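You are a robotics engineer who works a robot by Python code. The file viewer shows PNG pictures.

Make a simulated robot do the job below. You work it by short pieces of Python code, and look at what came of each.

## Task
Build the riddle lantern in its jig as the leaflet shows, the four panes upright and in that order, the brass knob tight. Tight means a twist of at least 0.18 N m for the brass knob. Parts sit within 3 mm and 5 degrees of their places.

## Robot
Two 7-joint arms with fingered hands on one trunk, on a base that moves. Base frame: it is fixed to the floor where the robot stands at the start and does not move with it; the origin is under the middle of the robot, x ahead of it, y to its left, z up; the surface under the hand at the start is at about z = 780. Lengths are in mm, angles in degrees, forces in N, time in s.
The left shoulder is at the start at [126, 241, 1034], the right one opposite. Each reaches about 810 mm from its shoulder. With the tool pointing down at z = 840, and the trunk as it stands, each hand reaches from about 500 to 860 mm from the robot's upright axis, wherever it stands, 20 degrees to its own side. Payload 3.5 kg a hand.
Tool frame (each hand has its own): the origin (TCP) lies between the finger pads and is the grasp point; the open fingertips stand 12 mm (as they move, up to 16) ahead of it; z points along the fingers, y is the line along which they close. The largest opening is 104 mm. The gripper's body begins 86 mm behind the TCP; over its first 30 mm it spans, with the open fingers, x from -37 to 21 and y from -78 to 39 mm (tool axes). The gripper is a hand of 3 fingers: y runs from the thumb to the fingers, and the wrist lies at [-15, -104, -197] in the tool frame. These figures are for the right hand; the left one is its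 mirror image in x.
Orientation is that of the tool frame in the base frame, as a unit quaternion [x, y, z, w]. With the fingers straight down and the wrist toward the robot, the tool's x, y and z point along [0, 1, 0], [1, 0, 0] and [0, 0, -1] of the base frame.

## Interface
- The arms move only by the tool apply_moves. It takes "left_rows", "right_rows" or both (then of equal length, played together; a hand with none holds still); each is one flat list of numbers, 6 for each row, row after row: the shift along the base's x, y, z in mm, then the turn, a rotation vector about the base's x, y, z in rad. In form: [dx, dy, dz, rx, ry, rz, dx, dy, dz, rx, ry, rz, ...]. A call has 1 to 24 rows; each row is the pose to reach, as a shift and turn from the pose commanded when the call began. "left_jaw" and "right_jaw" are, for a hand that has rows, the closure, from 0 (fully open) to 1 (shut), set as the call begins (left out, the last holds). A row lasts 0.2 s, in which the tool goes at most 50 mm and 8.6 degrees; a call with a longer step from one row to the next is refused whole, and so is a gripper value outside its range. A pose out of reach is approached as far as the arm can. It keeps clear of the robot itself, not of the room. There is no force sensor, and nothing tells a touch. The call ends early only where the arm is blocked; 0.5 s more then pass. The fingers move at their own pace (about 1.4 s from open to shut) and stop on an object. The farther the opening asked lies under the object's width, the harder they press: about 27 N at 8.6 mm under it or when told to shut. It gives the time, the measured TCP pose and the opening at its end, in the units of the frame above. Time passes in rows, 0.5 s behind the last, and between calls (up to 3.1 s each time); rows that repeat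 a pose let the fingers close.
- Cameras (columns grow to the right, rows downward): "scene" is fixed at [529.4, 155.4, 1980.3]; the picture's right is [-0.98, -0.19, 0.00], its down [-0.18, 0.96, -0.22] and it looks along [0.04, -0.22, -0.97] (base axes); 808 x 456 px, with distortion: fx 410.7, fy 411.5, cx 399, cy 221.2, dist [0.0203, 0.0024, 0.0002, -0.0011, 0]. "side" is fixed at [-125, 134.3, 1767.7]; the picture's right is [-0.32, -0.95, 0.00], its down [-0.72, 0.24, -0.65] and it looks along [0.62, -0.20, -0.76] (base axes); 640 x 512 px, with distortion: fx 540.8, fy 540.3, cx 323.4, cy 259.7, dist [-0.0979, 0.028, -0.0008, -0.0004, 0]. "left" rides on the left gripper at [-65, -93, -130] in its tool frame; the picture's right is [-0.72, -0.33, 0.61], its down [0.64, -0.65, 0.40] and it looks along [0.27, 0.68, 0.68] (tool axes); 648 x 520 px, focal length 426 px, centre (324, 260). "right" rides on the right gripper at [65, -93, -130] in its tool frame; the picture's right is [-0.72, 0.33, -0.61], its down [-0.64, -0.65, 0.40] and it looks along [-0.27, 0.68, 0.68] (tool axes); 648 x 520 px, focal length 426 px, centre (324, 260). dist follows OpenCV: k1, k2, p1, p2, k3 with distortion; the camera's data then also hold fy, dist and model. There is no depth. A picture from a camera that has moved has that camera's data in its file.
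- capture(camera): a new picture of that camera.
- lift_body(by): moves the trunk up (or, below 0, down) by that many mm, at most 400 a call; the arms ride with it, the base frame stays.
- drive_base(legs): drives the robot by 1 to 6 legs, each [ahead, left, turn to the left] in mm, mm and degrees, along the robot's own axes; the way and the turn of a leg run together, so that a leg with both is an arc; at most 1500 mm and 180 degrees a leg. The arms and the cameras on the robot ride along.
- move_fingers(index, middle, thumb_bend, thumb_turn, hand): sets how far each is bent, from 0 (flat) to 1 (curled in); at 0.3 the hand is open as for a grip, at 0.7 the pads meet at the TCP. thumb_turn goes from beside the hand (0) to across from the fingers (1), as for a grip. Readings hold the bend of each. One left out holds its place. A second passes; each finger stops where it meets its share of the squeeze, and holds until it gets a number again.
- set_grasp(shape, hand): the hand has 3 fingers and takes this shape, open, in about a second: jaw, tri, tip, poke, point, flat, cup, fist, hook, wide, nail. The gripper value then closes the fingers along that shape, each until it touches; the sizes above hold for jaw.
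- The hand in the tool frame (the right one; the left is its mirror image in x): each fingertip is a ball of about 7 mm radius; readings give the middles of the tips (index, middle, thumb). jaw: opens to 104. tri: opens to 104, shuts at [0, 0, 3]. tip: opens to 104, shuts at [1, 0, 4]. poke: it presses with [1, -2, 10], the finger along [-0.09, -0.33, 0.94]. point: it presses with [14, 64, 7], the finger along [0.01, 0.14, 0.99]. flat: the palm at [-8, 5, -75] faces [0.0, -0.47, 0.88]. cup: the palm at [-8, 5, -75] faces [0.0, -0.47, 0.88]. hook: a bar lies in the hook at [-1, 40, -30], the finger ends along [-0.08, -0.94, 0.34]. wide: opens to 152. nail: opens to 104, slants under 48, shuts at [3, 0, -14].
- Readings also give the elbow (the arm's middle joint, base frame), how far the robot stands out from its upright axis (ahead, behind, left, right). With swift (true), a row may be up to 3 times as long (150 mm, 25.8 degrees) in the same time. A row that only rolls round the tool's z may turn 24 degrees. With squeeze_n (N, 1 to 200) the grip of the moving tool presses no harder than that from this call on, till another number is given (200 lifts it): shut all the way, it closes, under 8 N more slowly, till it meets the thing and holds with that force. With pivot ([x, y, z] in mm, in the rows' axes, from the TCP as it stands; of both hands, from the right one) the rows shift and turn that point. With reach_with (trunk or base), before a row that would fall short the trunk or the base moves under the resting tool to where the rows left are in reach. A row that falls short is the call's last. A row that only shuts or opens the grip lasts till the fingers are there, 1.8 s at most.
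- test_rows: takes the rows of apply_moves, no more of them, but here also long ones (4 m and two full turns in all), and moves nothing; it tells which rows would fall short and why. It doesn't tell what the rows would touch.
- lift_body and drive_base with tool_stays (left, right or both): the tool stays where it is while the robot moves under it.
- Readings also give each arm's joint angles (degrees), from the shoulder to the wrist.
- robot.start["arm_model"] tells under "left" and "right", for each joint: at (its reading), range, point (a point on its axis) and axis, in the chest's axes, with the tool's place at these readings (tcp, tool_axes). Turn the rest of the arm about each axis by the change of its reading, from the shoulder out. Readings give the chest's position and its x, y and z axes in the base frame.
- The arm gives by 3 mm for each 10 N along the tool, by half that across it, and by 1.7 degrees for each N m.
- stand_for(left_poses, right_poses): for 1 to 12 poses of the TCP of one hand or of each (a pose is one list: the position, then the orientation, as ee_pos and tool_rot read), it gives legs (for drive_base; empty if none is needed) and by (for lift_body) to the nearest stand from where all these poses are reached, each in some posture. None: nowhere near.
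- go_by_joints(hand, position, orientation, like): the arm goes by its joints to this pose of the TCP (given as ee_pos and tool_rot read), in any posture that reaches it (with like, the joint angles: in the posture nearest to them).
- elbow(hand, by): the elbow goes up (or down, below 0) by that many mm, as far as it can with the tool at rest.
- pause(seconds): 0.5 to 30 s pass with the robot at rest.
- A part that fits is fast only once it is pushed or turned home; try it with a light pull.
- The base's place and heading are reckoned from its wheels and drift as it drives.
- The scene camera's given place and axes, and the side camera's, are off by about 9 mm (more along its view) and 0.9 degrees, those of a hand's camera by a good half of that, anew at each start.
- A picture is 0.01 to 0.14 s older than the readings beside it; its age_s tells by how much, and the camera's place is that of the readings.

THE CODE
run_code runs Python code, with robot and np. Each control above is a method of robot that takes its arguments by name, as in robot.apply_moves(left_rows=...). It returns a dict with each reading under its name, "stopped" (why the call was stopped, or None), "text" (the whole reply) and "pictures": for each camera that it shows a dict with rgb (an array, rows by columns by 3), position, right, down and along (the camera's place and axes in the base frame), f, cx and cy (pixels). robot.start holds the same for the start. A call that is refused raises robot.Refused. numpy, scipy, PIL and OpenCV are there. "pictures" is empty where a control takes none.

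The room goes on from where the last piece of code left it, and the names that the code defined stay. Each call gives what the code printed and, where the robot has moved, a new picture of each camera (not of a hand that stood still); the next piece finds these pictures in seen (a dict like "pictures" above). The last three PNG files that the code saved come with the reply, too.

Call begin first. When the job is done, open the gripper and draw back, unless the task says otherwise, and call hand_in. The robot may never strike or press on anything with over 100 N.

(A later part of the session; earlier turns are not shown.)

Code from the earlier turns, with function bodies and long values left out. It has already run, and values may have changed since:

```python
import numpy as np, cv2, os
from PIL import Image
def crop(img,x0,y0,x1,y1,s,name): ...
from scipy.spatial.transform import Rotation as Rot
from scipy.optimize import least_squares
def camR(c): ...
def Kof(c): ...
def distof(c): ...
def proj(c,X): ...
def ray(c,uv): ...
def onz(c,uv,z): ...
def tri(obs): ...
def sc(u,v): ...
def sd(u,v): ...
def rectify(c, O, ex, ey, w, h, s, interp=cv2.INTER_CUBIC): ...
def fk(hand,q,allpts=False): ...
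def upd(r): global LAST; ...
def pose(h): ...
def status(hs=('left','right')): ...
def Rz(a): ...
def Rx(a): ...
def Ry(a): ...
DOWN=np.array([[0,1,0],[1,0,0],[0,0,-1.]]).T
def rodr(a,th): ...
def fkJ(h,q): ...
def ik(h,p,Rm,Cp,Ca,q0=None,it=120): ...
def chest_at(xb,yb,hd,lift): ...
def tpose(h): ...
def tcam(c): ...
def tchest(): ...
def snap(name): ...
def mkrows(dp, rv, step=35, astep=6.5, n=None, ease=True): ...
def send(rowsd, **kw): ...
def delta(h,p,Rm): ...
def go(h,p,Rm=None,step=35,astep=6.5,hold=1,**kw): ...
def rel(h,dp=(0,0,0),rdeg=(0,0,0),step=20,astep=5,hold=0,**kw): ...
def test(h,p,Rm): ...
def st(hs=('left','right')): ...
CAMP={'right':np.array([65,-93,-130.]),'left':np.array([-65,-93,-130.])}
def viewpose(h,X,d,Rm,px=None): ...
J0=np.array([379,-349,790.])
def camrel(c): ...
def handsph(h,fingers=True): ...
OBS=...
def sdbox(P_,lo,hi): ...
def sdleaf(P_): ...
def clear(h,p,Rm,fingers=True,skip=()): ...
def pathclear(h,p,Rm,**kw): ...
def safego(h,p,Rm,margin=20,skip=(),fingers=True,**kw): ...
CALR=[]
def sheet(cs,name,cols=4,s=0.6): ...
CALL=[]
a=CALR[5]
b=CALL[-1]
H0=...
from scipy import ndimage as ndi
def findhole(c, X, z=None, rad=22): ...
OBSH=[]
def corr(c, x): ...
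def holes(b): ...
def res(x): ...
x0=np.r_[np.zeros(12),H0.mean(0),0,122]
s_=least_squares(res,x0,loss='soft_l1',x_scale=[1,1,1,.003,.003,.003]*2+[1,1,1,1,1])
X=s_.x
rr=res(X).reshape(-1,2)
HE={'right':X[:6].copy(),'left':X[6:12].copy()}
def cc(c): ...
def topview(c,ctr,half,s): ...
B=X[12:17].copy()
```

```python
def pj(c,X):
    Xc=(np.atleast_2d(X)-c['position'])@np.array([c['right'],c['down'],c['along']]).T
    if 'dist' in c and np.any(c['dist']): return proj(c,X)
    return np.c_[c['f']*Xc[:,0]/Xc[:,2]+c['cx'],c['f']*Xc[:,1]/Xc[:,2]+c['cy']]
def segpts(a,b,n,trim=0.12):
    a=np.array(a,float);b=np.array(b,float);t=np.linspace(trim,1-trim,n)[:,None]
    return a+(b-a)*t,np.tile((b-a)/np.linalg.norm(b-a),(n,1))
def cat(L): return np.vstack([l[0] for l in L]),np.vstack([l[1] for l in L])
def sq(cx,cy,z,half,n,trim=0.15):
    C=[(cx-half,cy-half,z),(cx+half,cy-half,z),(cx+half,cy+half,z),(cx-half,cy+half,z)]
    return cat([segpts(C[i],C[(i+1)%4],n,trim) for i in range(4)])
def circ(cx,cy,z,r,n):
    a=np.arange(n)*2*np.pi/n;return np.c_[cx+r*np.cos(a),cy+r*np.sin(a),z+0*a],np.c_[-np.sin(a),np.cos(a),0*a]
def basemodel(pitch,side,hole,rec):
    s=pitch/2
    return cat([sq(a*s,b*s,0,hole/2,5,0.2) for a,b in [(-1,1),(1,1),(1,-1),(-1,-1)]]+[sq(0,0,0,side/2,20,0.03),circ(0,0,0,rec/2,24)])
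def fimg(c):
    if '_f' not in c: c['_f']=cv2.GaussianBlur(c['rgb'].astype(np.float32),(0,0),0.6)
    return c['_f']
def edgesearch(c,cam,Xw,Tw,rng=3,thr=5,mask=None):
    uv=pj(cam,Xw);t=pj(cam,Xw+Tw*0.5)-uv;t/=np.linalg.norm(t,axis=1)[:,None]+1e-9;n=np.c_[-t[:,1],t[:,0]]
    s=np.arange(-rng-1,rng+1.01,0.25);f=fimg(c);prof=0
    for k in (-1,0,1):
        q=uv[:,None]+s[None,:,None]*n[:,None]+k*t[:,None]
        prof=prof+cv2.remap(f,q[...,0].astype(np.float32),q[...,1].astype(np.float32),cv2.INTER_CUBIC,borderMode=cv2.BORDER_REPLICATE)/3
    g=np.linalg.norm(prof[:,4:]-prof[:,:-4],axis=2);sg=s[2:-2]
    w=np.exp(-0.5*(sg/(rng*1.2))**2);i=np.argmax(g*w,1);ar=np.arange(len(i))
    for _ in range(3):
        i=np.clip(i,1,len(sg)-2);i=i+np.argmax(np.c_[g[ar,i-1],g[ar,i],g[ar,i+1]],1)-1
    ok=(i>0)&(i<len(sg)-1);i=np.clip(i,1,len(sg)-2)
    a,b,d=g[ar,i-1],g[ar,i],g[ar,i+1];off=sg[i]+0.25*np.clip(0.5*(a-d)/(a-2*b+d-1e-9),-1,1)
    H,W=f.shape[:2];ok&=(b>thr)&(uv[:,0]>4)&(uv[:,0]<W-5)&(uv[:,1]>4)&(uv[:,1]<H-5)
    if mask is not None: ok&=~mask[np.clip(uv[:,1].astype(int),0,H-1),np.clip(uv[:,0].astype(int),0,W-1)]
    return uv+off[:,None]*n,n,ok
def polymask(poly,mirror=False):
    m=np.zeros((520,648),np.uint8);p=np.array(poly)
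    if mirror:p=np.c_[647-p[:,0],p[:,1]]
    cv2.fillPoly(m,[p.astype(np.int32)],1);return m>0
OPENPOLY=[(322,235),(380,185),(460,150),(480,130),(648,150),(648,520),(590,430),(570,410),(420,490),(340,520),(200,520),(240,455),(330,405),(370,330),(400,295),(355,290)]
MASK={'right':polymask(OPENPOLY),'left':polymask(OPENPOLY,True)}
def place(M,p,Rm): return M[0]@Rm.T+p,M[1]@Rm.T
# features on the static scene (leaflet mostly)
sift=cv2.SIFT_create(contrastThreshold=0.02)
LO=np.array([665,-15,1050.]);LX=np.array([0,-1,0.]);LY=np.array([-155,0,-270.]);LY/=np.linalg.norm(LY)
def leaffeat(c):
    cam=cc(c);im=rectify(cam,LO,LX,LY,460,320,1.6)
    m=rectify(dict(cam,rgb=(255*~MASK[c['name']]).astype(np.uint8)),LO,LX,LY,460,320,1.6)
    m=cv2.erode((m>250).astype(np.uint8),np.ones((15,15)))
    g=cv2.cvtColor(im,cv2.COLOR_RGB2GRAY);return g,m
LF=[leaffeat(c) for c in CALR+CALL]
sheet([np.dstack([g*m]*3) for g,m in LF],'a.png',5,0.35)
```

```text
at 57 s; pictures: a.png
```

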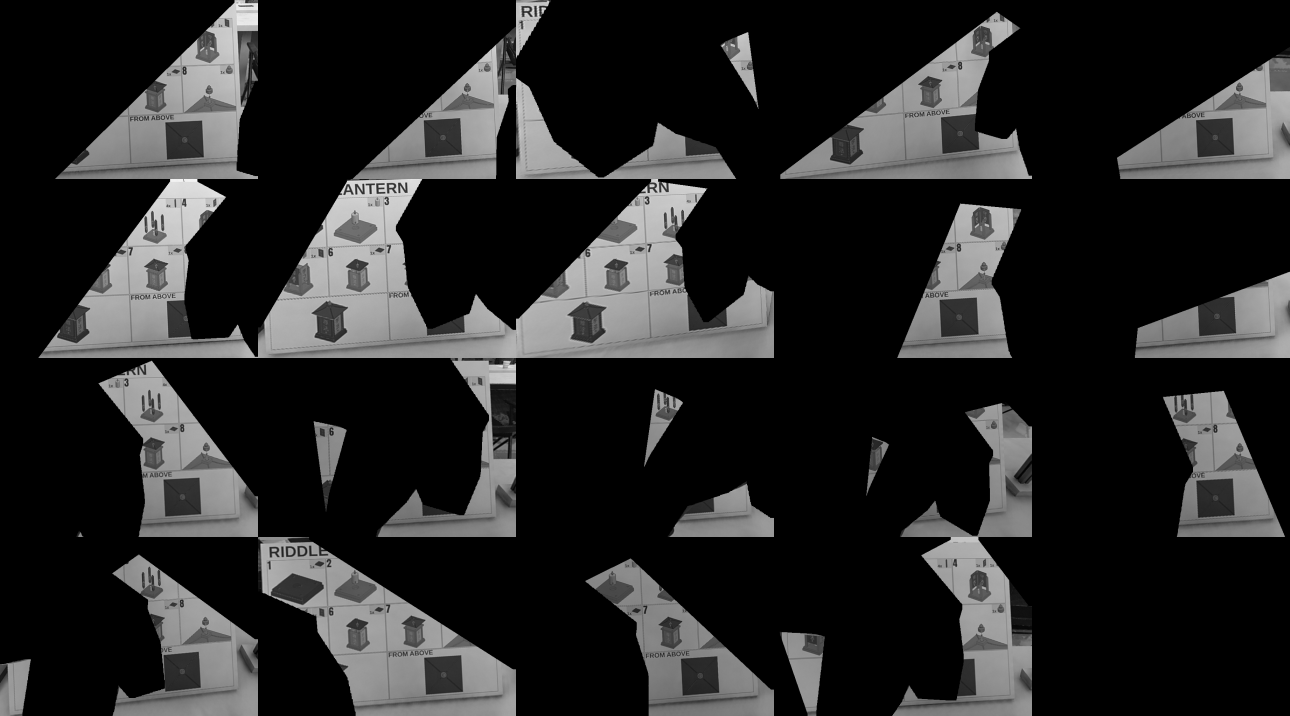

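```python
CV=CALR+CALL
KP=[sift.detectAndCompute(g,m) for g,m in LF]
bf=cv2.BFMatcher()
par={}
def find(a):
    while par.setdefault(a,a)!=a:a=par[a]
    return a
for i in range(len(CV)):
    for j in range(i+1,len(CV)):
        if KP[i][1] is None or KP[j][1] is None or len(KP[i][0])<8 or len(KP[j][0])<8: continue
        ms=[m for m,n in bf.knnMatch(KP[i][1],KP[j][1],k=2) if m.distance<0.75*n.distance]
        ms=[m for m in ms if np.linalg.norm(np.subtract(KP[i][0][m.queryIdx].pt,KP[j][0][m.trainIdx].pt))<50]
        if len(ms)<8: continue
        A=np.float32([KP[i][0][m.queryIdx].pt for m in ms]);Bp=np.float32([KP[j][0][m.trainIdx].pt for m in ms])
        Hm,inl=cv2.findHomography(A,Bp,cv2.RANSAC,1.0)
        if Hm is None: continue
        for m,k in zip(ms,inl.ravel()):
            if k: par[find((i,m.queryIdx))]=find((j,m.trainIdx))
tr={}
for a in list(par): tr.setdefault(find(a),[]).append(a)
tracks=[t for t in tr.values() if len(t)>=4 and len({a[0] for a in t})==len(t)]
print(len(tracks))
FO=[];FX=[]
for k,t in enumerate(tracks):
    ob=[]
    for i,q in t:
        a,b=KP[i][0][q].pt;uv=pj(cc(CV[i]),LO+(a-0.25)/1.6*LX+(b-0.25)/1.6*LY)[0];FO.append((i,k,*uv));ob.append((cc(CV[i]),uv))
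    FX.append(tri(ob)[0])
FO=np.array(FO);FX=np.array(FX);NV=len(CV)
from scipy.sparse import lil_matrix
def unpack(x): return x[:12].reshape(2,6),x[12:22],x[22:22+6*NV].reshape(NV,6),x[22+6*NV:].reshape(-1,3)
def vcam(i,he,dv): return corr(corr(CV[i],he[0 if CV[i]['name']=='right' else 1]),dv[i])
def bmod(b): return place(basemodel(*b[6:10]),b[:3],Rot.from_euler('xyz',b[3:6],degrees=True).as_matrix())
x=np.r_[HE['right'],HE['left'],B[:3],0,0,B[3],119.5,158,10.5,39,np.zeros(6*NV),FX.ravel()]
SP=np.array([.8,.8,.8,.002,.002,.002])
for it,rng in enumerate([4,2,1.5]):
    he,b,dv,fx=unpack(x);M=bmod(b);E=[edgesearch(CV[i],vcam(i,he,dv),*M,rng=rng,mask=MASK[CV[i]['name']]) for i in range(NV)]
    def res(x,sp=False):
        he,b,dv,fx=unpack(x);M=bmod(b);o=[];dep=[]
        for i in range(NV):
            cam=vcam(i,he,dv);q,n,ok=E[i];r1=((pj(cam,M[0][ok])-q[ok])*n[ok]).sum(1)/0.4
            f=FO[FO[:,0]==i];r2=((pj(cam,fx[f[:,1].astype(int)])-f[:,2:])/0.35).ravel() if len(f) else np.zeros(0)
            o+=[r1,r2,dv[i]/SP]
            if sp:
                base=list(range(22))+list(range(22+6*i,28+6*i))
                dep+=[base]*len(r1)+[base+list(range(22+6*NV+3*int(k),25+6*NV+3*int(k))) for k in f[:,1] for _ in (0,1)]+[base]*6
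        return dep if sp else np.concatenate(o)
    dep=res(x,True);Js=lil_matrix((len(dep),len(x)))
    for r_,d_ in enumerate(dep):Js[r_,d_]=1
    from scipy.optimize._numdiff import approx_derivative,group_columns
    grp=group_columns(Js)
    import scipy.sparse as sps, scipy.sparse.linalg as spl
    for k in range(6):
        r0=res(x);Jm=approx_derivative(res,x,method='2-point',abs_step=1e-6,sparsity=(Js,grp),f0=r0)
        w=1/(1+(r0/2.0)**2) if (it or k>1) else 1/np.sqrt(1+(r0/2.0)**2)
        A=(Jm.T@sps.diags(w)@Jm).toarray();x=x-np.linalg.solve(A+1e-6*np.eye(len(x)),Jm.T@(w*r0))
    r0=res(x);print(it,np.median(np.abs(r0)),np.sqrt((r0**2).mean()))
he,b,dv,fx=unpack(x);sdv=np.sqrt(np.diag(np.linalg.inv(A)))
print(he[:,:3],np.degrees(he[:,3:]),b,sdv[:22],sep='\n')
for i in range(NV):
    c=CV[i];cam=vcam(i,he,dv);c0=corr(c,he[0 if c['name']=='right' else 1])
    print(c['id'],cam['position']-c0['position'],np.degrees(dv[i,3:]),'tcp noise',c['tcp'][c['name']][1]@(camrel(c)[0]-CAMP[c['name']]))
```

```text
358
0 0.26221242054654276 2.7730792611550146
1 0.2566946024107897 2.6988230671654
2 0.25724862384996483 2.733383560325906
[[ 1.39  0.23 14.47]
 [ 0.25  1.21  3.05]]
[[-0.11  0.09 -0.16]
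 [ 0.02  0.18  0.08]]
[ 373.74 -350.59  820.98    0.1    -0.04    0.61  119.28  158.89   10.47   38.97]
[0.7  0.54 1.17 0.   0.   0.   0.72 0.56 1.17 0.   0.   0.   0.43 0.44 0.98 0.06 0.05 0.1  0.35 0.47 0.03 0.12]
2 [-0.4   0.27  0.36] [-0.09 -0.08 -0.03] tcp noise [-0.18 -0.38 -0.96]
3 [-0.65  0.72 -0.98] [-0.08 -0.05 -0.05] tcp noise [ 0.37 -0.41  1.17]
4 [ 0.19 -0.63 -0.88] [-0.04  0.01 -0.01] tcp noise [-1.79 -0.09  1.62]
5 [0.65 0.09 0.25] [0.06 0.02 0.07] tcp noise [-1.48 -0.87  1.03]
6 [-0.03 -0.53 -0.43] [0.07 0.01 0.02] tcp noise [-0.89  1.29  1.33]
7 [-0.6   0.07  1.  ] [-0.02 -0.01  0.04] tcp noise [-1.03  0.   -0.54]
8 [ 0.    0.52 -0.67] [ 0.01 -0.03  0.06] tcp noise [ 0.42 -1.85  1.41]
9 [0.62 0.66 0.41] [ 0.03  0.08 -0.02] tcp noise [-0.78 -0.24  0.23]
10 [-0.01 -0.1   0.29] [ 0.02  0.02 -0.06] tcp noise [-0.3   0.72 -0.09]
11 [-0.33 -0.17  0.13] [ 0.03  0.03 -0.02] tcp noise [0.49 0.71 1.31]
12 [-0.59  0.27 -0.35] [ 0.06 -0.07  0.04] tcp noise [ 0.32 -0.29  1.1 ]
13 [-0.15  0.32 -0.23] [ 0.05 -0.11 -0.11] tcp noise [-1.1 -0.1  0.4]
14 [ 0.24 -0.74 -0.57] [-0.05 -0.03  0.05] tcp noise [-1.47  1.5   0.1 ]
15 [-0.06 -0.32  0.58] [-0.16  0.   -0.02] tcp noise [-2.19  0.85 -0.92]
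16 [ 0.7   0.62 -0.33] [-0.    0.04  0.  ] tcp noise [-1.69  0.13  0.58]
17 [-0.18 -0.58  0.67] [ 0.1   0.02 -0.01] tcp noise [-1.77  0.51 -0.16]
18 [-0.59 -0.53  0.15] [ 0.09 -0.03  0.05] tcp noise [-0.54  0.63  0.27]
19 [ 0.42 -0.27  0.03] [-0.07  0.13  0.04] tcp noise [-2.58  0.44  0.3 ]
20 [1.38 0.95 1.03] [-0.04  0.06 -0.06] tcp noise [-3.88  0.03 -0.5 ]
at 57 s; pictures: none, as the robot has not moved
```

```python
HE={'right':he[0].copy(),'left':he[1].copy()};BB=b.copy();BB[3:5]=0
BM=bmod(BB);BC=BB[:3].copy();BYAW=BB[5]
HOLES=holes(np.r_[BC,BYAW,BB[6]]);print(HOLES)
go('left',[340,-240,1050],Rz(-20)@DOWN);safego('left',[350,-80,1100],DOWN)
PV=[]
PC=np.array([595,-608,930.])
for yaw,rx,ry,d,px,X_ in [(0,0,-15,330,(190,200),PC),(-30,0,-10,300,(200,180),PC),(20,0,-10,330,(220,170),PC),(0,0,15,260,(170,230),PC+[0,0,50]),(-40,0,10,280,(170,230),PC+[0,0,50])]:
    Rm=Rz(yaw)@Rx(rx)@Ry(ry)@DOWN; p=viewpose('right',X_,d,Rm,px); print(p,clear('right',p,Rm))
    if safego('right',p,Rm,hold=3): PV.append(snap('right'))
sheet(PV,'a.png',2,1.0); st()
```

```text
[[ 313.47 -291.59  820.98]
 [ 432.74 -290.32  820.98]
 [ 434.02 -409.59  820.98]
 [ 314.74 -410.87  820.98]]
[ 451.4  -687.59 1020.36] (np.float64(27.9), 'panes')
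  residual right [ 0.98 -0.33 -2.44] [-0.05 -0.17  0.05]
[ 448.83 -618.28 1001.81] (np.float64(14.4), 'panes')
too close (np.float64(14.4), 'panes') [ 448.83 -618.28 1001.81]
[ 476.67 -733.99 1008.17] (np.float64(20.8), 'panes')
[ 563.36 -681.66 1074.24] (np.float64(45.8), 'posts')
too close (np.float64(17.2), 'posts') [ 563.36 -681.66 1074.24]
[ 510.38 -634.02 1089.23] (np.float64(67.5), 'posts')
left T [ 349.36  -80.22 1099.2 ] rpy [ 0.21  0.29 -0.46] gap 103.6 q [119.7, 68.2, -121.8, 135.7, 55.1, -65.3, 75.8] elb [ 102.65  167.08 1353.  ]
right T [ 509.77 -635.07 1089.8 ] rpy [ -0.18  10.12 -40.06] gap 103.7 q [108.3, 40.1, -114.5, 83.9, 75.5, -73.9, 87.3] elb [ 222.18 -757.85 1359.7 ]
at 66 s; pictures: scene, right, left, side, a.png
```

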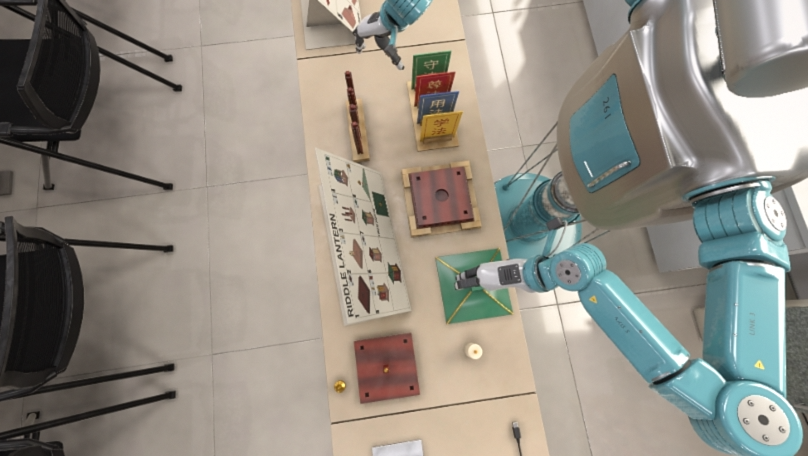

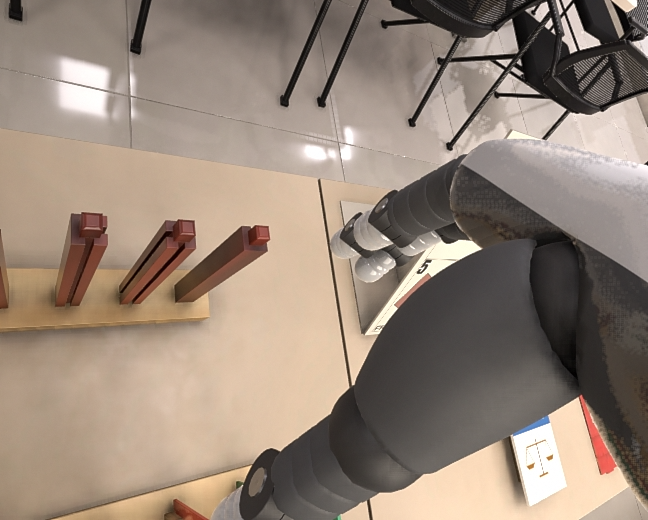

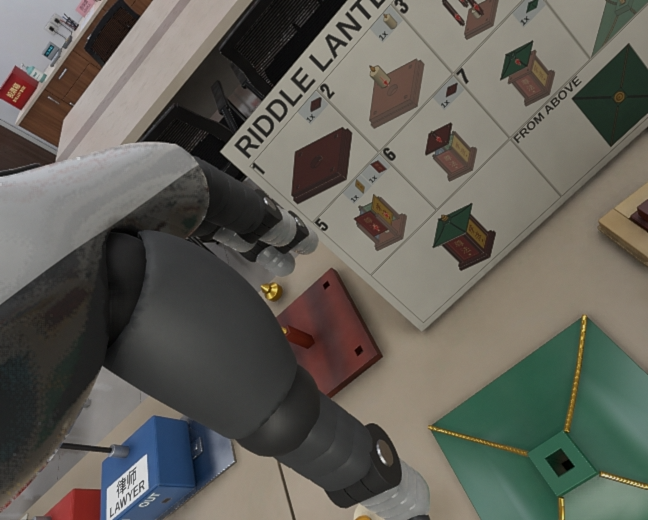

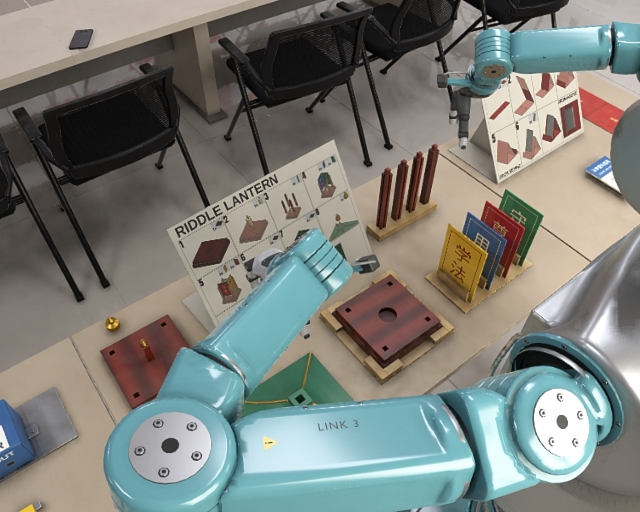

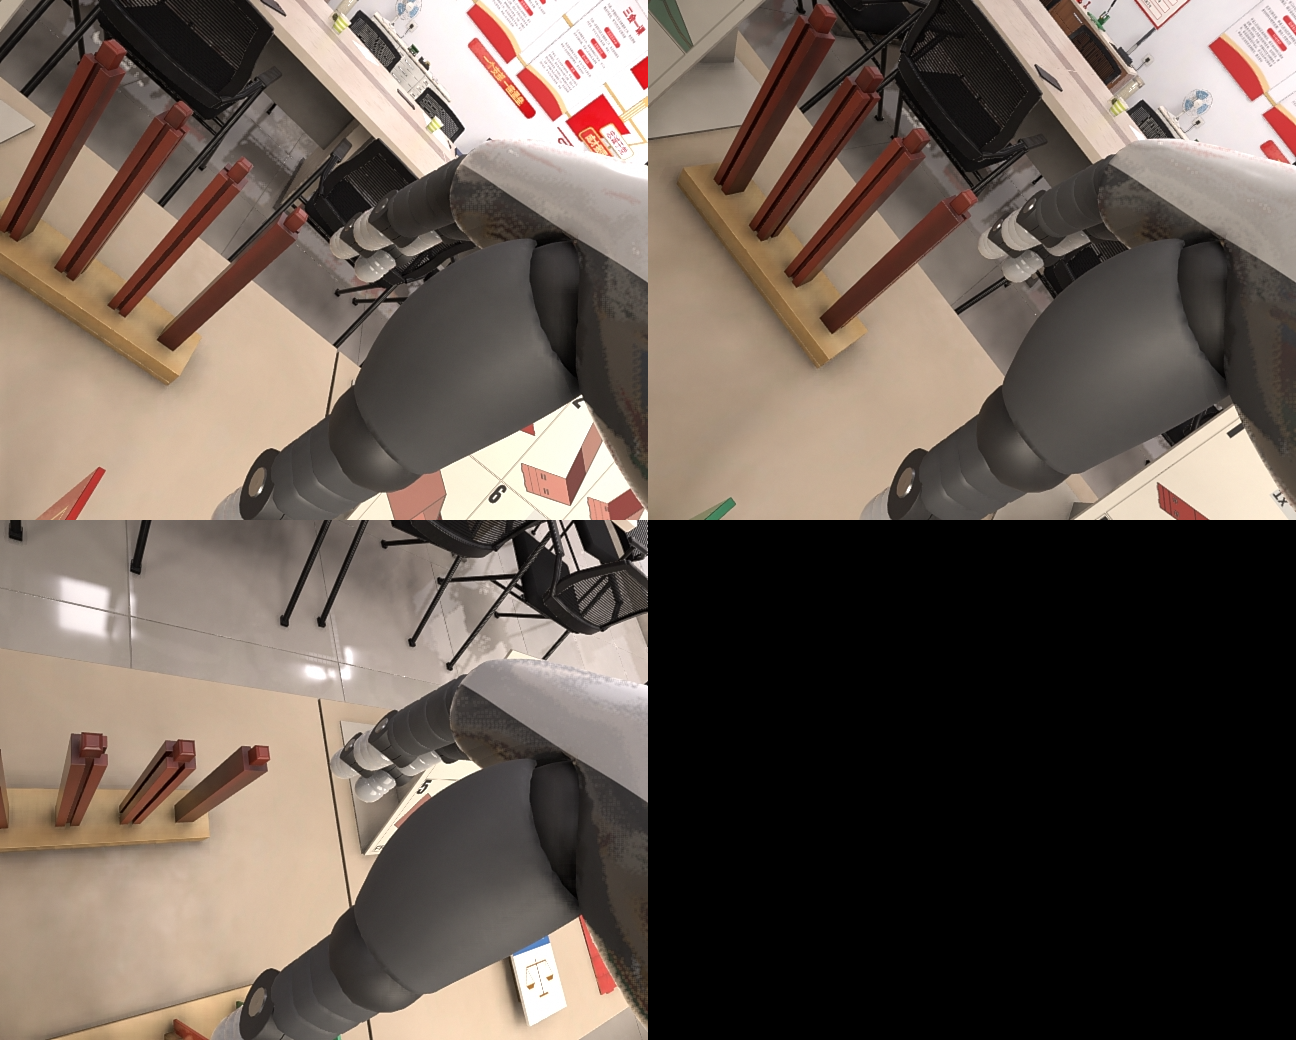

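```python
for yaw,rx,ry,d,px,X_ in [(-10,0,10,200,(170,230),[595,-560,985]),(10,0,20,200,(170,230),[595,-580,985]),(0,0,20,200,(170,230),[595,-660,985])]:
    Rm=Rz(yaw)@Rx(rx)@Ry(ry)@DOWN; p=viewpose('right',X_,d,Rm,px); print(p,clear('right',p,Rm))
    if safego('right',p,Rm,hold=3): PV.append(snap('right'))
sheet([c['rgb'][60:420,0:340] for c in PV[2:]],'a.png',2,2.0); st()
```

```text
[ 568.14 -628.03 1021.83] (np.float64(-0.7), 'posts')
too close (np.float64(-0.7), 'posts') [ 568.14 -628.03 1021.83]
[ 599.55 -651.97 1023.81] (np.float64(17.6), 'posts')
too close (np.float64(11.6), 'posts') [ 599.55 -651.97 1023.81]
[ 586.98 -731.66 1023.81] (np.float64(10.0), 'posts')
too close (np.float64(5.2), 'posts') [ 586.98 -731.66 1023.81]
left T [ 349.36  -80.22 1099.2 ] rpy [ 0.21  0.29 -0.46] gap 103.6 q [119.7, 68.2, -121.8, 135.7, 55.1, -65.3, 75.8] elb [ 102.65  167.08 1353.  ]
right T [ 509.77 -635.07 1089.8 ] rpy [ -0.18  10.12 -40.06] gap 103.7 q [108.3, 40.1, -114.5, 83.9, 75.5, -73.9, 87.3] elb [ 222.18 -757.85 1359.7 ]
at 66 s; pictures: a.png
```

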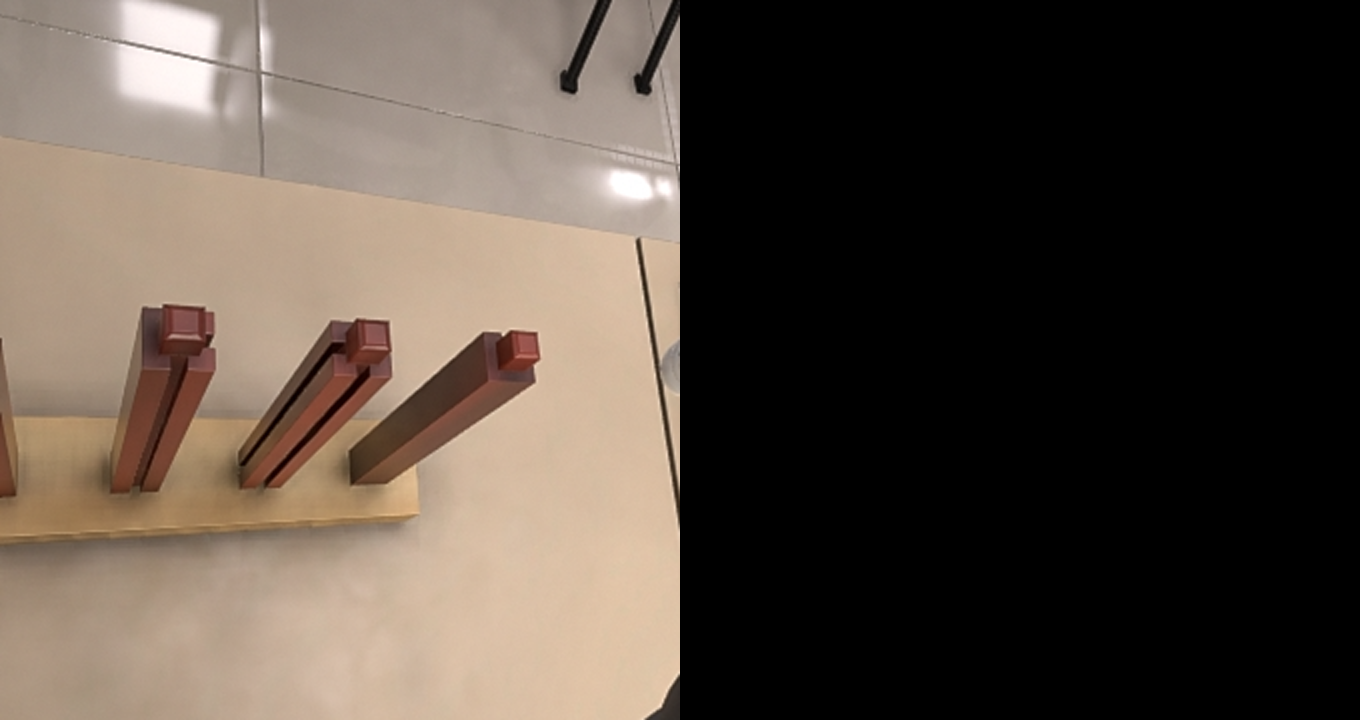

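```python
for yaw,rx,ry,d,px,X_ in [(-10,0,10,235,(170,230),[595,-540,985]),(10,0,20,230,(170,230),[595,-590,985]),(-35,0,10,235,(170,230),[595,-500,985])]:
    Rm=Rz(yaw)@Rx(rx)@Ry(ry)@DOWN; p=viewpose('right',X_,d,Rm,px); print(p,clear('right',p,Rm))
    if safego('right',p,Rm,hold=3): PV.append(snap('right'))
sheet([c['rgb'][80:420,0:340] for c in PV[2:]],'a.png',2,2.0); st()
```

```text
[ 553.52 -606.64 1053.5 ] (np.float64(30.1), 'posts')
[ 592.19 -664.28 1052.73] (np.float64(28.3), 'posts')
unreachable [ 592.19 -664.28 1052.73] right hand would fall short: row 4 (row 4: the arm is stretched; short by 10.0 mm and 3.0 degrees; the last pose is in reach with the trunk moved by -100.0 mm; with reach_with the robot looks for a place from which the rows are in reach)
right fingertips at the last pose, as now bent (base frame): [
[ 529.25 -542.87 1053.5 ] (np.float64(30.1), 'posts')
left T [ 349.36  -80.22 1099.1 ] rpy [ 0.21  0.29 -0.46] gap 103.6 q [118.7, 67.9, -122.2, 135.4, 53.8, -64.7, 76.4] elb [ 101.17  167.69 1359.  ]
right T [ 528.47 -543.13 1054.7 ] rpy [  0.12  10.1  -34.76] gap 103.7 q [100.4, 26.8, -111.2, 76.1, 72.6, -72.1, 90.2] elb [ 257.4  -693.95 1338.6 ]
at 69 s; pictures: scene, right, side, a.png
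```

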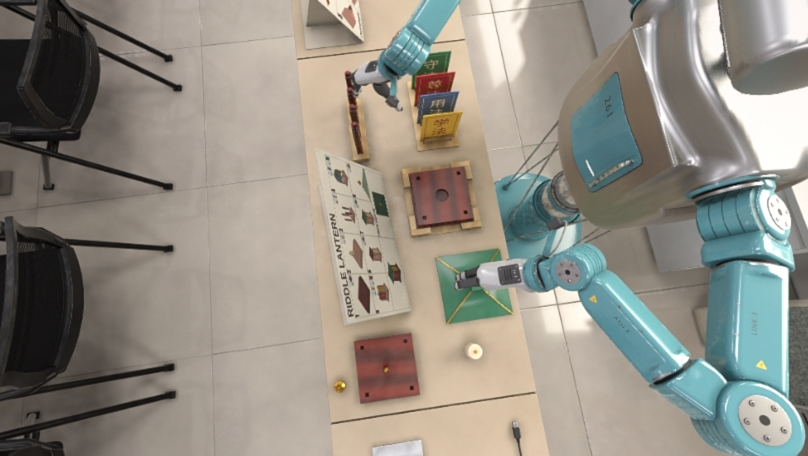

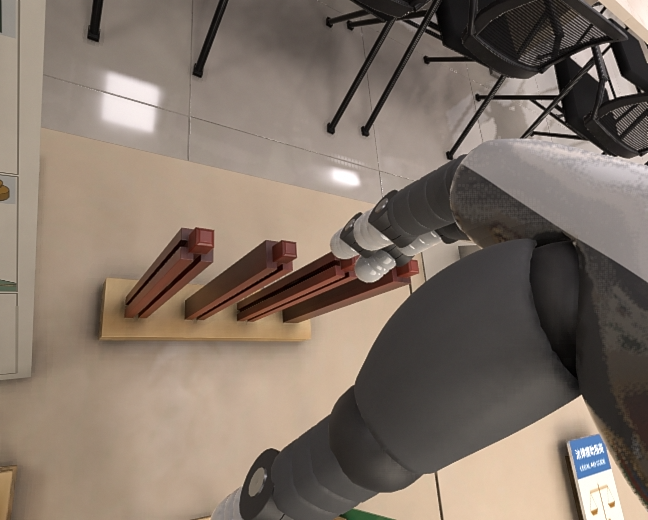

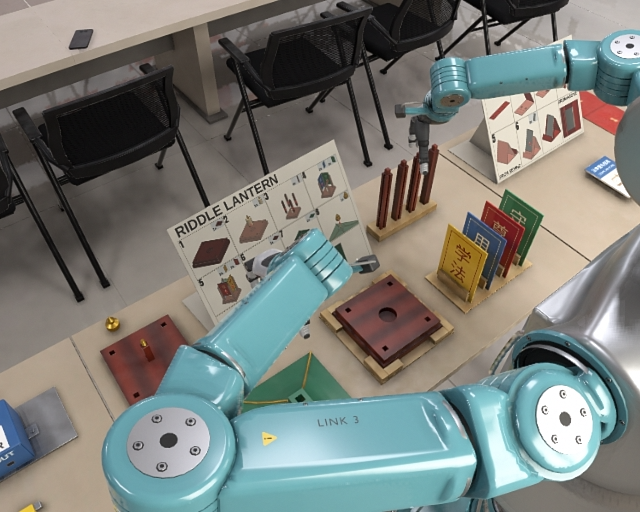

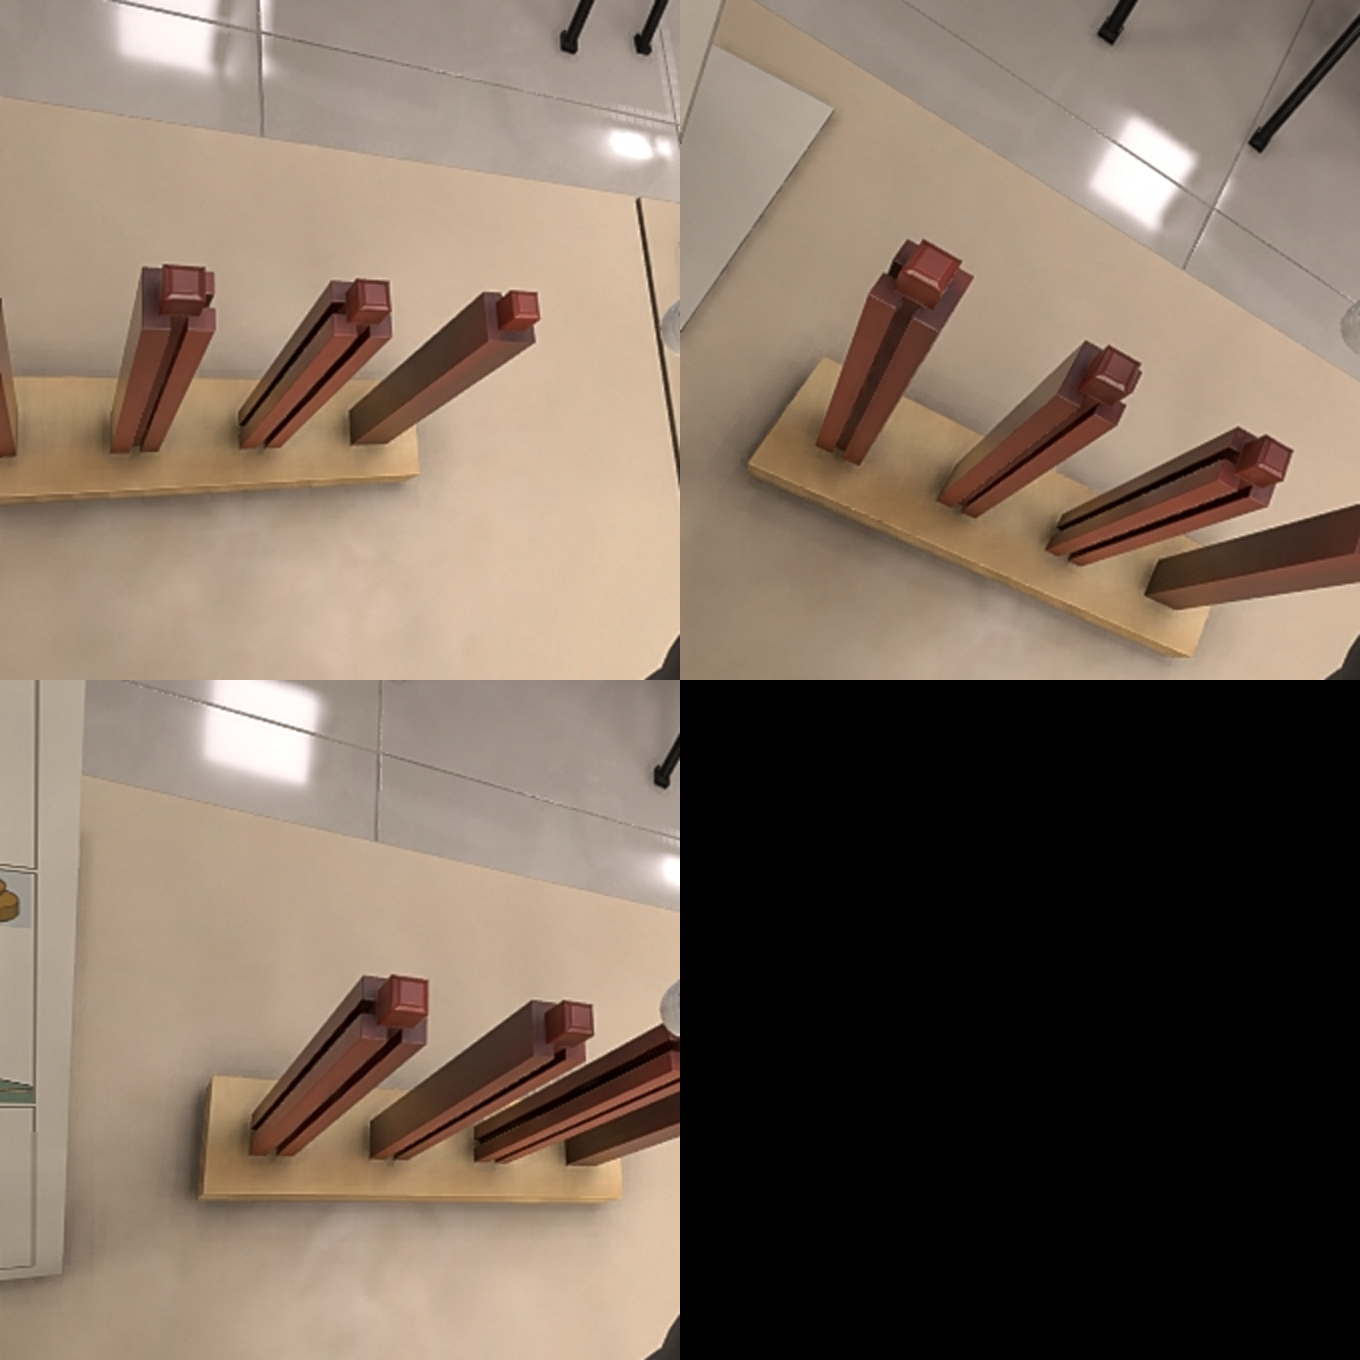

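```python
for n,ob in [('ten',[(92,220.5),(218.5,263.5),(287,248)]),('FL',[(71,244),(194.5,278.5),(267,269)]),('FR',[(107,245),(219,293),(291.5,270.5)]),('botFL',[(55.5,306),(129.5,330.5),(185.5,319)])]:
    print(n,*tri([(cc(c),np.array(o)-0.25) for c,o in zip(PV[2:],ob)]))
for n,ob in [('ten1',[(3,(127,211)),(4,(204,236))]),('ten3',[(2,(186,227)),(3,(294,308))]),('ten4',[(2,(261,232)),(0,(301,215)),(1,(319,196))])]:
    print(n,*tri([(cc(PV[i]),o) for i,o in ob]))
print(tri([(cc(PV[3]),(35,312)),(cc(PV[4]),(100,338))]))
```

```text
ten [ 597.92 -575.18  979.75] [array([-0.6, -0.5]), array([0. , 1.1]), array([ 0.1, -0.4])]
FL [ 587.66 -567.6   969.03] [array([ 2.3, -0.6]), array([-3.7,  0.5]), array([ 1. , -1.2])]
FR [ 588.29 -584.36  967.92] [array([ 0.2, -0.4]), array([-0.7,  0.6]), array([ 0.2, -0.4])]
botFL [ 587.48 -566.49  801.15] [array([ 0.2, -0.1]), array([-0.3,  0.2]), array([ 0.1, -0.2])]
ten1 [ 596.43 -524.47  983.16] [array([-0.5,  0.6]), array([ 0.2, -0.7])]
ten3 [ 602.68 -629.49  968.3 ] [array([-0.3, -0.5]), array([0. , 0.6])]
ten4 [ 596.49 -674.23  983.48] [array([-0.2,  0.5]), array([-1.1,  0.3]), array([ 1.7, -0.2])]
(array([ 570.74, -499.85,  794.29]), [array([-0.9,  0.9]), array([ 0.3, -1.1])])
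at 69 s; pictures: none, as the robot has not moved
```

```python
def postmodel(w,g,d,L,t,th,ch=1.3,bottom=False,nv=14):
    h=w/2;q=g/2;k=t/2
    poly=[(-h,-h),(h,-h),(h,-q),(h-d,-q),(h-d,q),(h,q),(h,h),(q,h),(q,h-d),(-q,h-d),(-q,h),(-h,h)]
    S_=[]
    for i,p in enumerate(poly):
        if i not in (3,4,8,9): S_.append(segpts((*p,0),(*p,L),nv,0.03))
        p2=poly[(i+1)%12]
        if i in (0,11,1,5,6,10):
            for z in (0,L): S_.append(segpts((*p,z),(*p2,z),5 if i in(0,11) else 2,0.25))
    for a in (-k,k):
        for b in (-k,k):
            S_.append(segpts((a,b,L),(a,b,L+th-ch),3,0.25))
            if bottom:S_.append(segpts((a,b,0),(a,b,-th+ch),3,0.25))
    S_.append(sq(0,0,L+th-ch,k,3,0.25))
    if bottom:S_.append(sq(0,0,-th+ch,k,3,0.25))
    bx=[((-h,-h,0),(h-d,h-d,L)),((h-d-1,-h,0),(h,-q,L)),((q,q,0),(h,h,L)),((-h,h-d-1,0),(-q,h,L)),((-k,-k,-th+ch),(k,k,L+th-ch))]
    return cat(S_),np.array(bx,float)
def occluded(Xw,cp,bodies,eps=0.12):
    occ=np.zeros(len(Xw),bool)
    for bx,p,Rm in bodies:
        o=(Xw-p)@Rm;d=(cp-Xw)@Rm;d=np.where(np.abs(d)<1e-9,1e-9,d)
        for lo,hi in bx:
            t1=(lo+eps-o)/d;t2=(hi-eps-o)/d;tn=np.minimum(t1,t2).max(1);tf=np.maximum(t1,t2).min(1)
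            occ|=(tf>np.maximum(tn,0))&(tn<1)
    return occ
def gn(res,x,n=5,c0=2.0,step=1e-4):
    for k in range(n):
        r0=res(x);Jm=np.array([(res(x+step*e)-r0)/step for e in np.eye(len(x))]).T
        w=1/(1+(r0/c0)**2);A=Jm.T@(w[:,None]*Jm)+1e-9*np.eye(len(x));x=x-np.linalg.solve(A,Jm.T@(w*r0))
    return x,np.sqrt(np.abs(np.diag(np.linalg.inv(A)))),res(x)
def eul(a): return Rot.from_euler('xyz',a,degrees=True).as_matrix()
SPD=np.array([.6,.6,.6,.07,.07,.07])
def cdev(cam,d): return corr(cam,np.r_[d[:3],np.radians(d[3:])])
def overlay(c,cam,Xs,box=None,s=3,col=(0,255,0),pad=15):
    uv=pj(cam,np.vstack(Xs))
    if box is None: box=(max(0,int(uv[:,0].min()-pad)),max(0,int(uv[:,1].min()-pad)),min(c['rgb'].shape[1],int(uv[:,0].max()+pad)),min(c['rgb'].shape[0],int(uv[:,1].max()+pad)))
    x0,y0,x1,y1=box;im=cv2.resize(c['rgb'][y0:y1,x0:x1],None,fx=s,fy=s,interpolation=cv2.INTER_CUBIC)
    cols=[col,(0,200,255),(255,0,255),(255,255,0)]
    for k,Xk in enumerate(Xs):
        for u,v in pj(cam,Xk):
            if abs(u)<5000 and abs(v)<5000: cv2.circle(im,(int(((u-x0+.5)*s-.5)*16),int(((v-y0+.5)*s-.5)*16)),18,cols[k%4],-1,cv2.LINE_AA,4)
    return im
def row(ims,name):
    H=max(i.shape[0] for i in ims);Image.fromarray(np.hstack([np.pad(i,((0,H-i.shape[0]),(0,4),(0,0))) for i in ims])).save(name)
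PYAW=[90,180,90,270]
def unp(x): return x[:6],x[6],x[7:27].reshape(4,5),x[27:].reshape(-1,6)
def pposes(z,pp): return [(np.r_[p[:2],z],eul([p[2],p[3],0])@Rz(PYAW[i]+p[4])) for i,p in enumerate(pp)]
x=np.r_[18,5,4,168,10,12,801,np.array([[596.5,-525.5-50*i,0,0,0] for i in range(4)]).ravel(),np.zeros(6*len(PV))]
for rng in [4,3,2,1.5,1.2]:
    dm,z,pp,dv=unp(x);M,bx=postmodel(*dm);ps=pposes(z,pp);E=[]
    Xw,Tw=cat([place(M,*p) for p in ps])
    for c,d in zip(PV,dv):
        cam=cdev(cc(c),d);q,n,ok=edgesearch(c,cam,Xw,Tw,rng=rng,mask=MASK['right']);E.append((q,n,ok&~occluded(Xw,cam['position'],[(bx,*p) for p in ps])))
    def res(x):
        dm,z,pp,dv=unp(x);M,_=postmodel(*dm);Xw=np.vstack([place(M,*p)[0] for p in pposes(z,pp)])
        return np.concatenate([((pj(cdev(cc(c),d),Xw[ok])-q[ok])*n[ok]).sum(1)/0.4 for c,d,(q,n,ok) in zip(PV,dv,E)]+[(dv/SPD).ravel()*2,[(dm[2]-4)/0.1]])
    x,sd_,r0=gn(res,x,3)
dm,z,pp,dv=unp(x);print(dm,z,pp,dv,np.median(np.abs(r0))*0.4,sep='\n')
PD=dm.copy();POSTS=pposes(z,pp)
M,bx=postmodel(*dm);Xw,Tw=cat([place(M,*p) for p in POSTS])
row([overlay(PV[i],cdev(cc(PV[i]),dv[i]),[Xw[E[i][2]]],s=2.5) for i in (3,0)],'a.png')
```

```text
[ 17.72   3.77   4.   169.76   9.72  14.33]
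801.1683636976745
[[ 595.9  -524.37    0.11   -0.08    0.8 ]
 [ 596.4  -574.37    0.1    -0.11    0.83]
 [ 596.87 -624.45    0.08   -0.12    0.78]
 [ 597.35 -674.47    0.09   -0.09    0.66]]
[[ 0.23  0.26 -0.18  0.06  0.04 -0.  ]
 [ 0.15 -0.16  0.04 -0.    0.01  0.  ]
 [-0.53 -0.29 -0.04  0.01 -0.   -0.01]
 [-0.28  0.21  0.16 -0.01 -0.09  0.01]
 [ 0.17  0.02 -0.05 -0.05 -0.01 -0.02]]
0.1537430709655445
at 69 s; pictures: a.png
```

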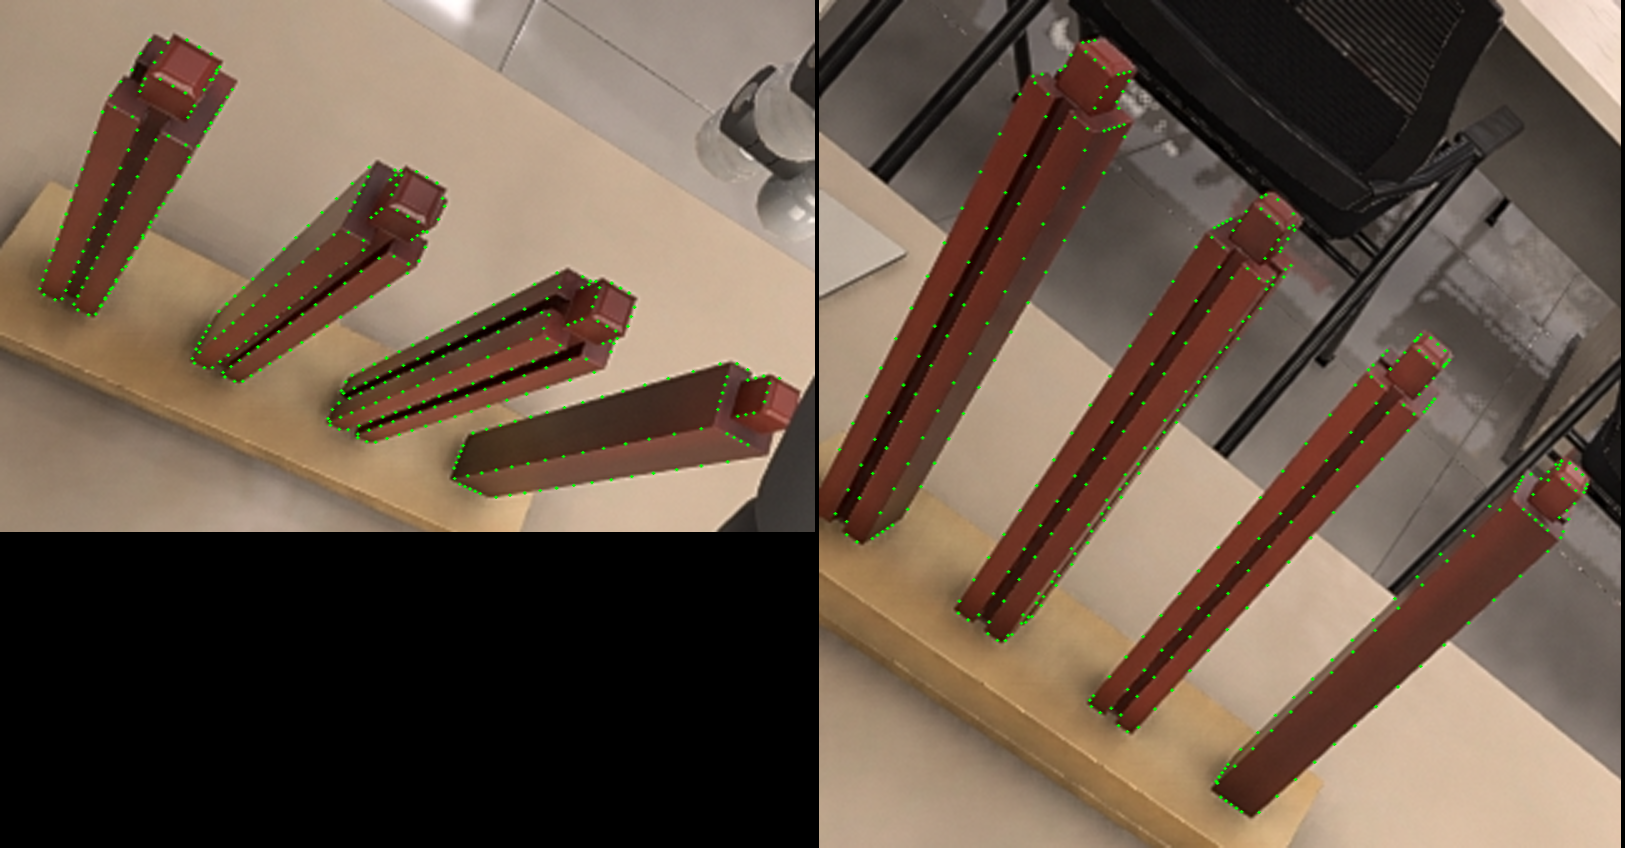

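```python
OBS['posts']=((585,-686,750),(608,-513,987))
go('right',[500,-580,1100],Rz(-10)@DOWN)
CVW=[]
for yaw,rx,ry,d,px,X_ in [(0,0,0,300,(478,260),[355,100,830]),(30,0,0,260,(478,260),[355,100,830]),(-30,0,10,260,(478,260),[355,100,830]),(0,0,-20,250,(478,230),[355,100,830]),(-10,0,15,300,(478,260),[330,-75,810]),(-45,0,0,300,(478,260),[330,-75,810])]:
    Rm=Rz(yaw)@Rx(rx)@Ry(ry)@DOWN; p=viewpose('left',X_,d,Rm,px); print(p,clear('left',p,Rm))
    if safego('left',p,Rm,hold=3): CVW.append(snap('left'))
sheet([c['rgb'][60:460,300:648] for c in CVW],'a.png',3,1.4); st()
```

```text
[289.83 162.29 954.08] (np.float64(86.2), 'candle')
[285.5  132.22 920.2 ] (np.float64(55.9), 'candle')
[362.3  168.13 926.49] (np.float64(49.2), 'candle')
[283.18 173.33 883.31] (np.float64(50.9), 'candle')
[310.45  -8.3  946.72] (np.float64(80.3), 'roof')
[327.97  15.13 934.08] (np.float64(80.4), 'candle')
left T [326.78  16.64 934.7 ] rpy [ -0.19   0.12 -45.  ] gap 103.6 q [-1.5, 54.0, 0.3, 106.8, 74.9, -64.2, -35.8] elb [ -15.41  139.82 1126.4 ]
right T [ 500.5  -580.46 1100.3 ] rpy [ -0.17  -0.15 -10.09] gap 103.7 q [111.5, 44.1, -115.7, 100.6, 63.1, -62.0, 76.8] elb [ 209.75 -771.6  1366.5 ]
at 87 s; pictures: scene, right, left, side, a.png
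```

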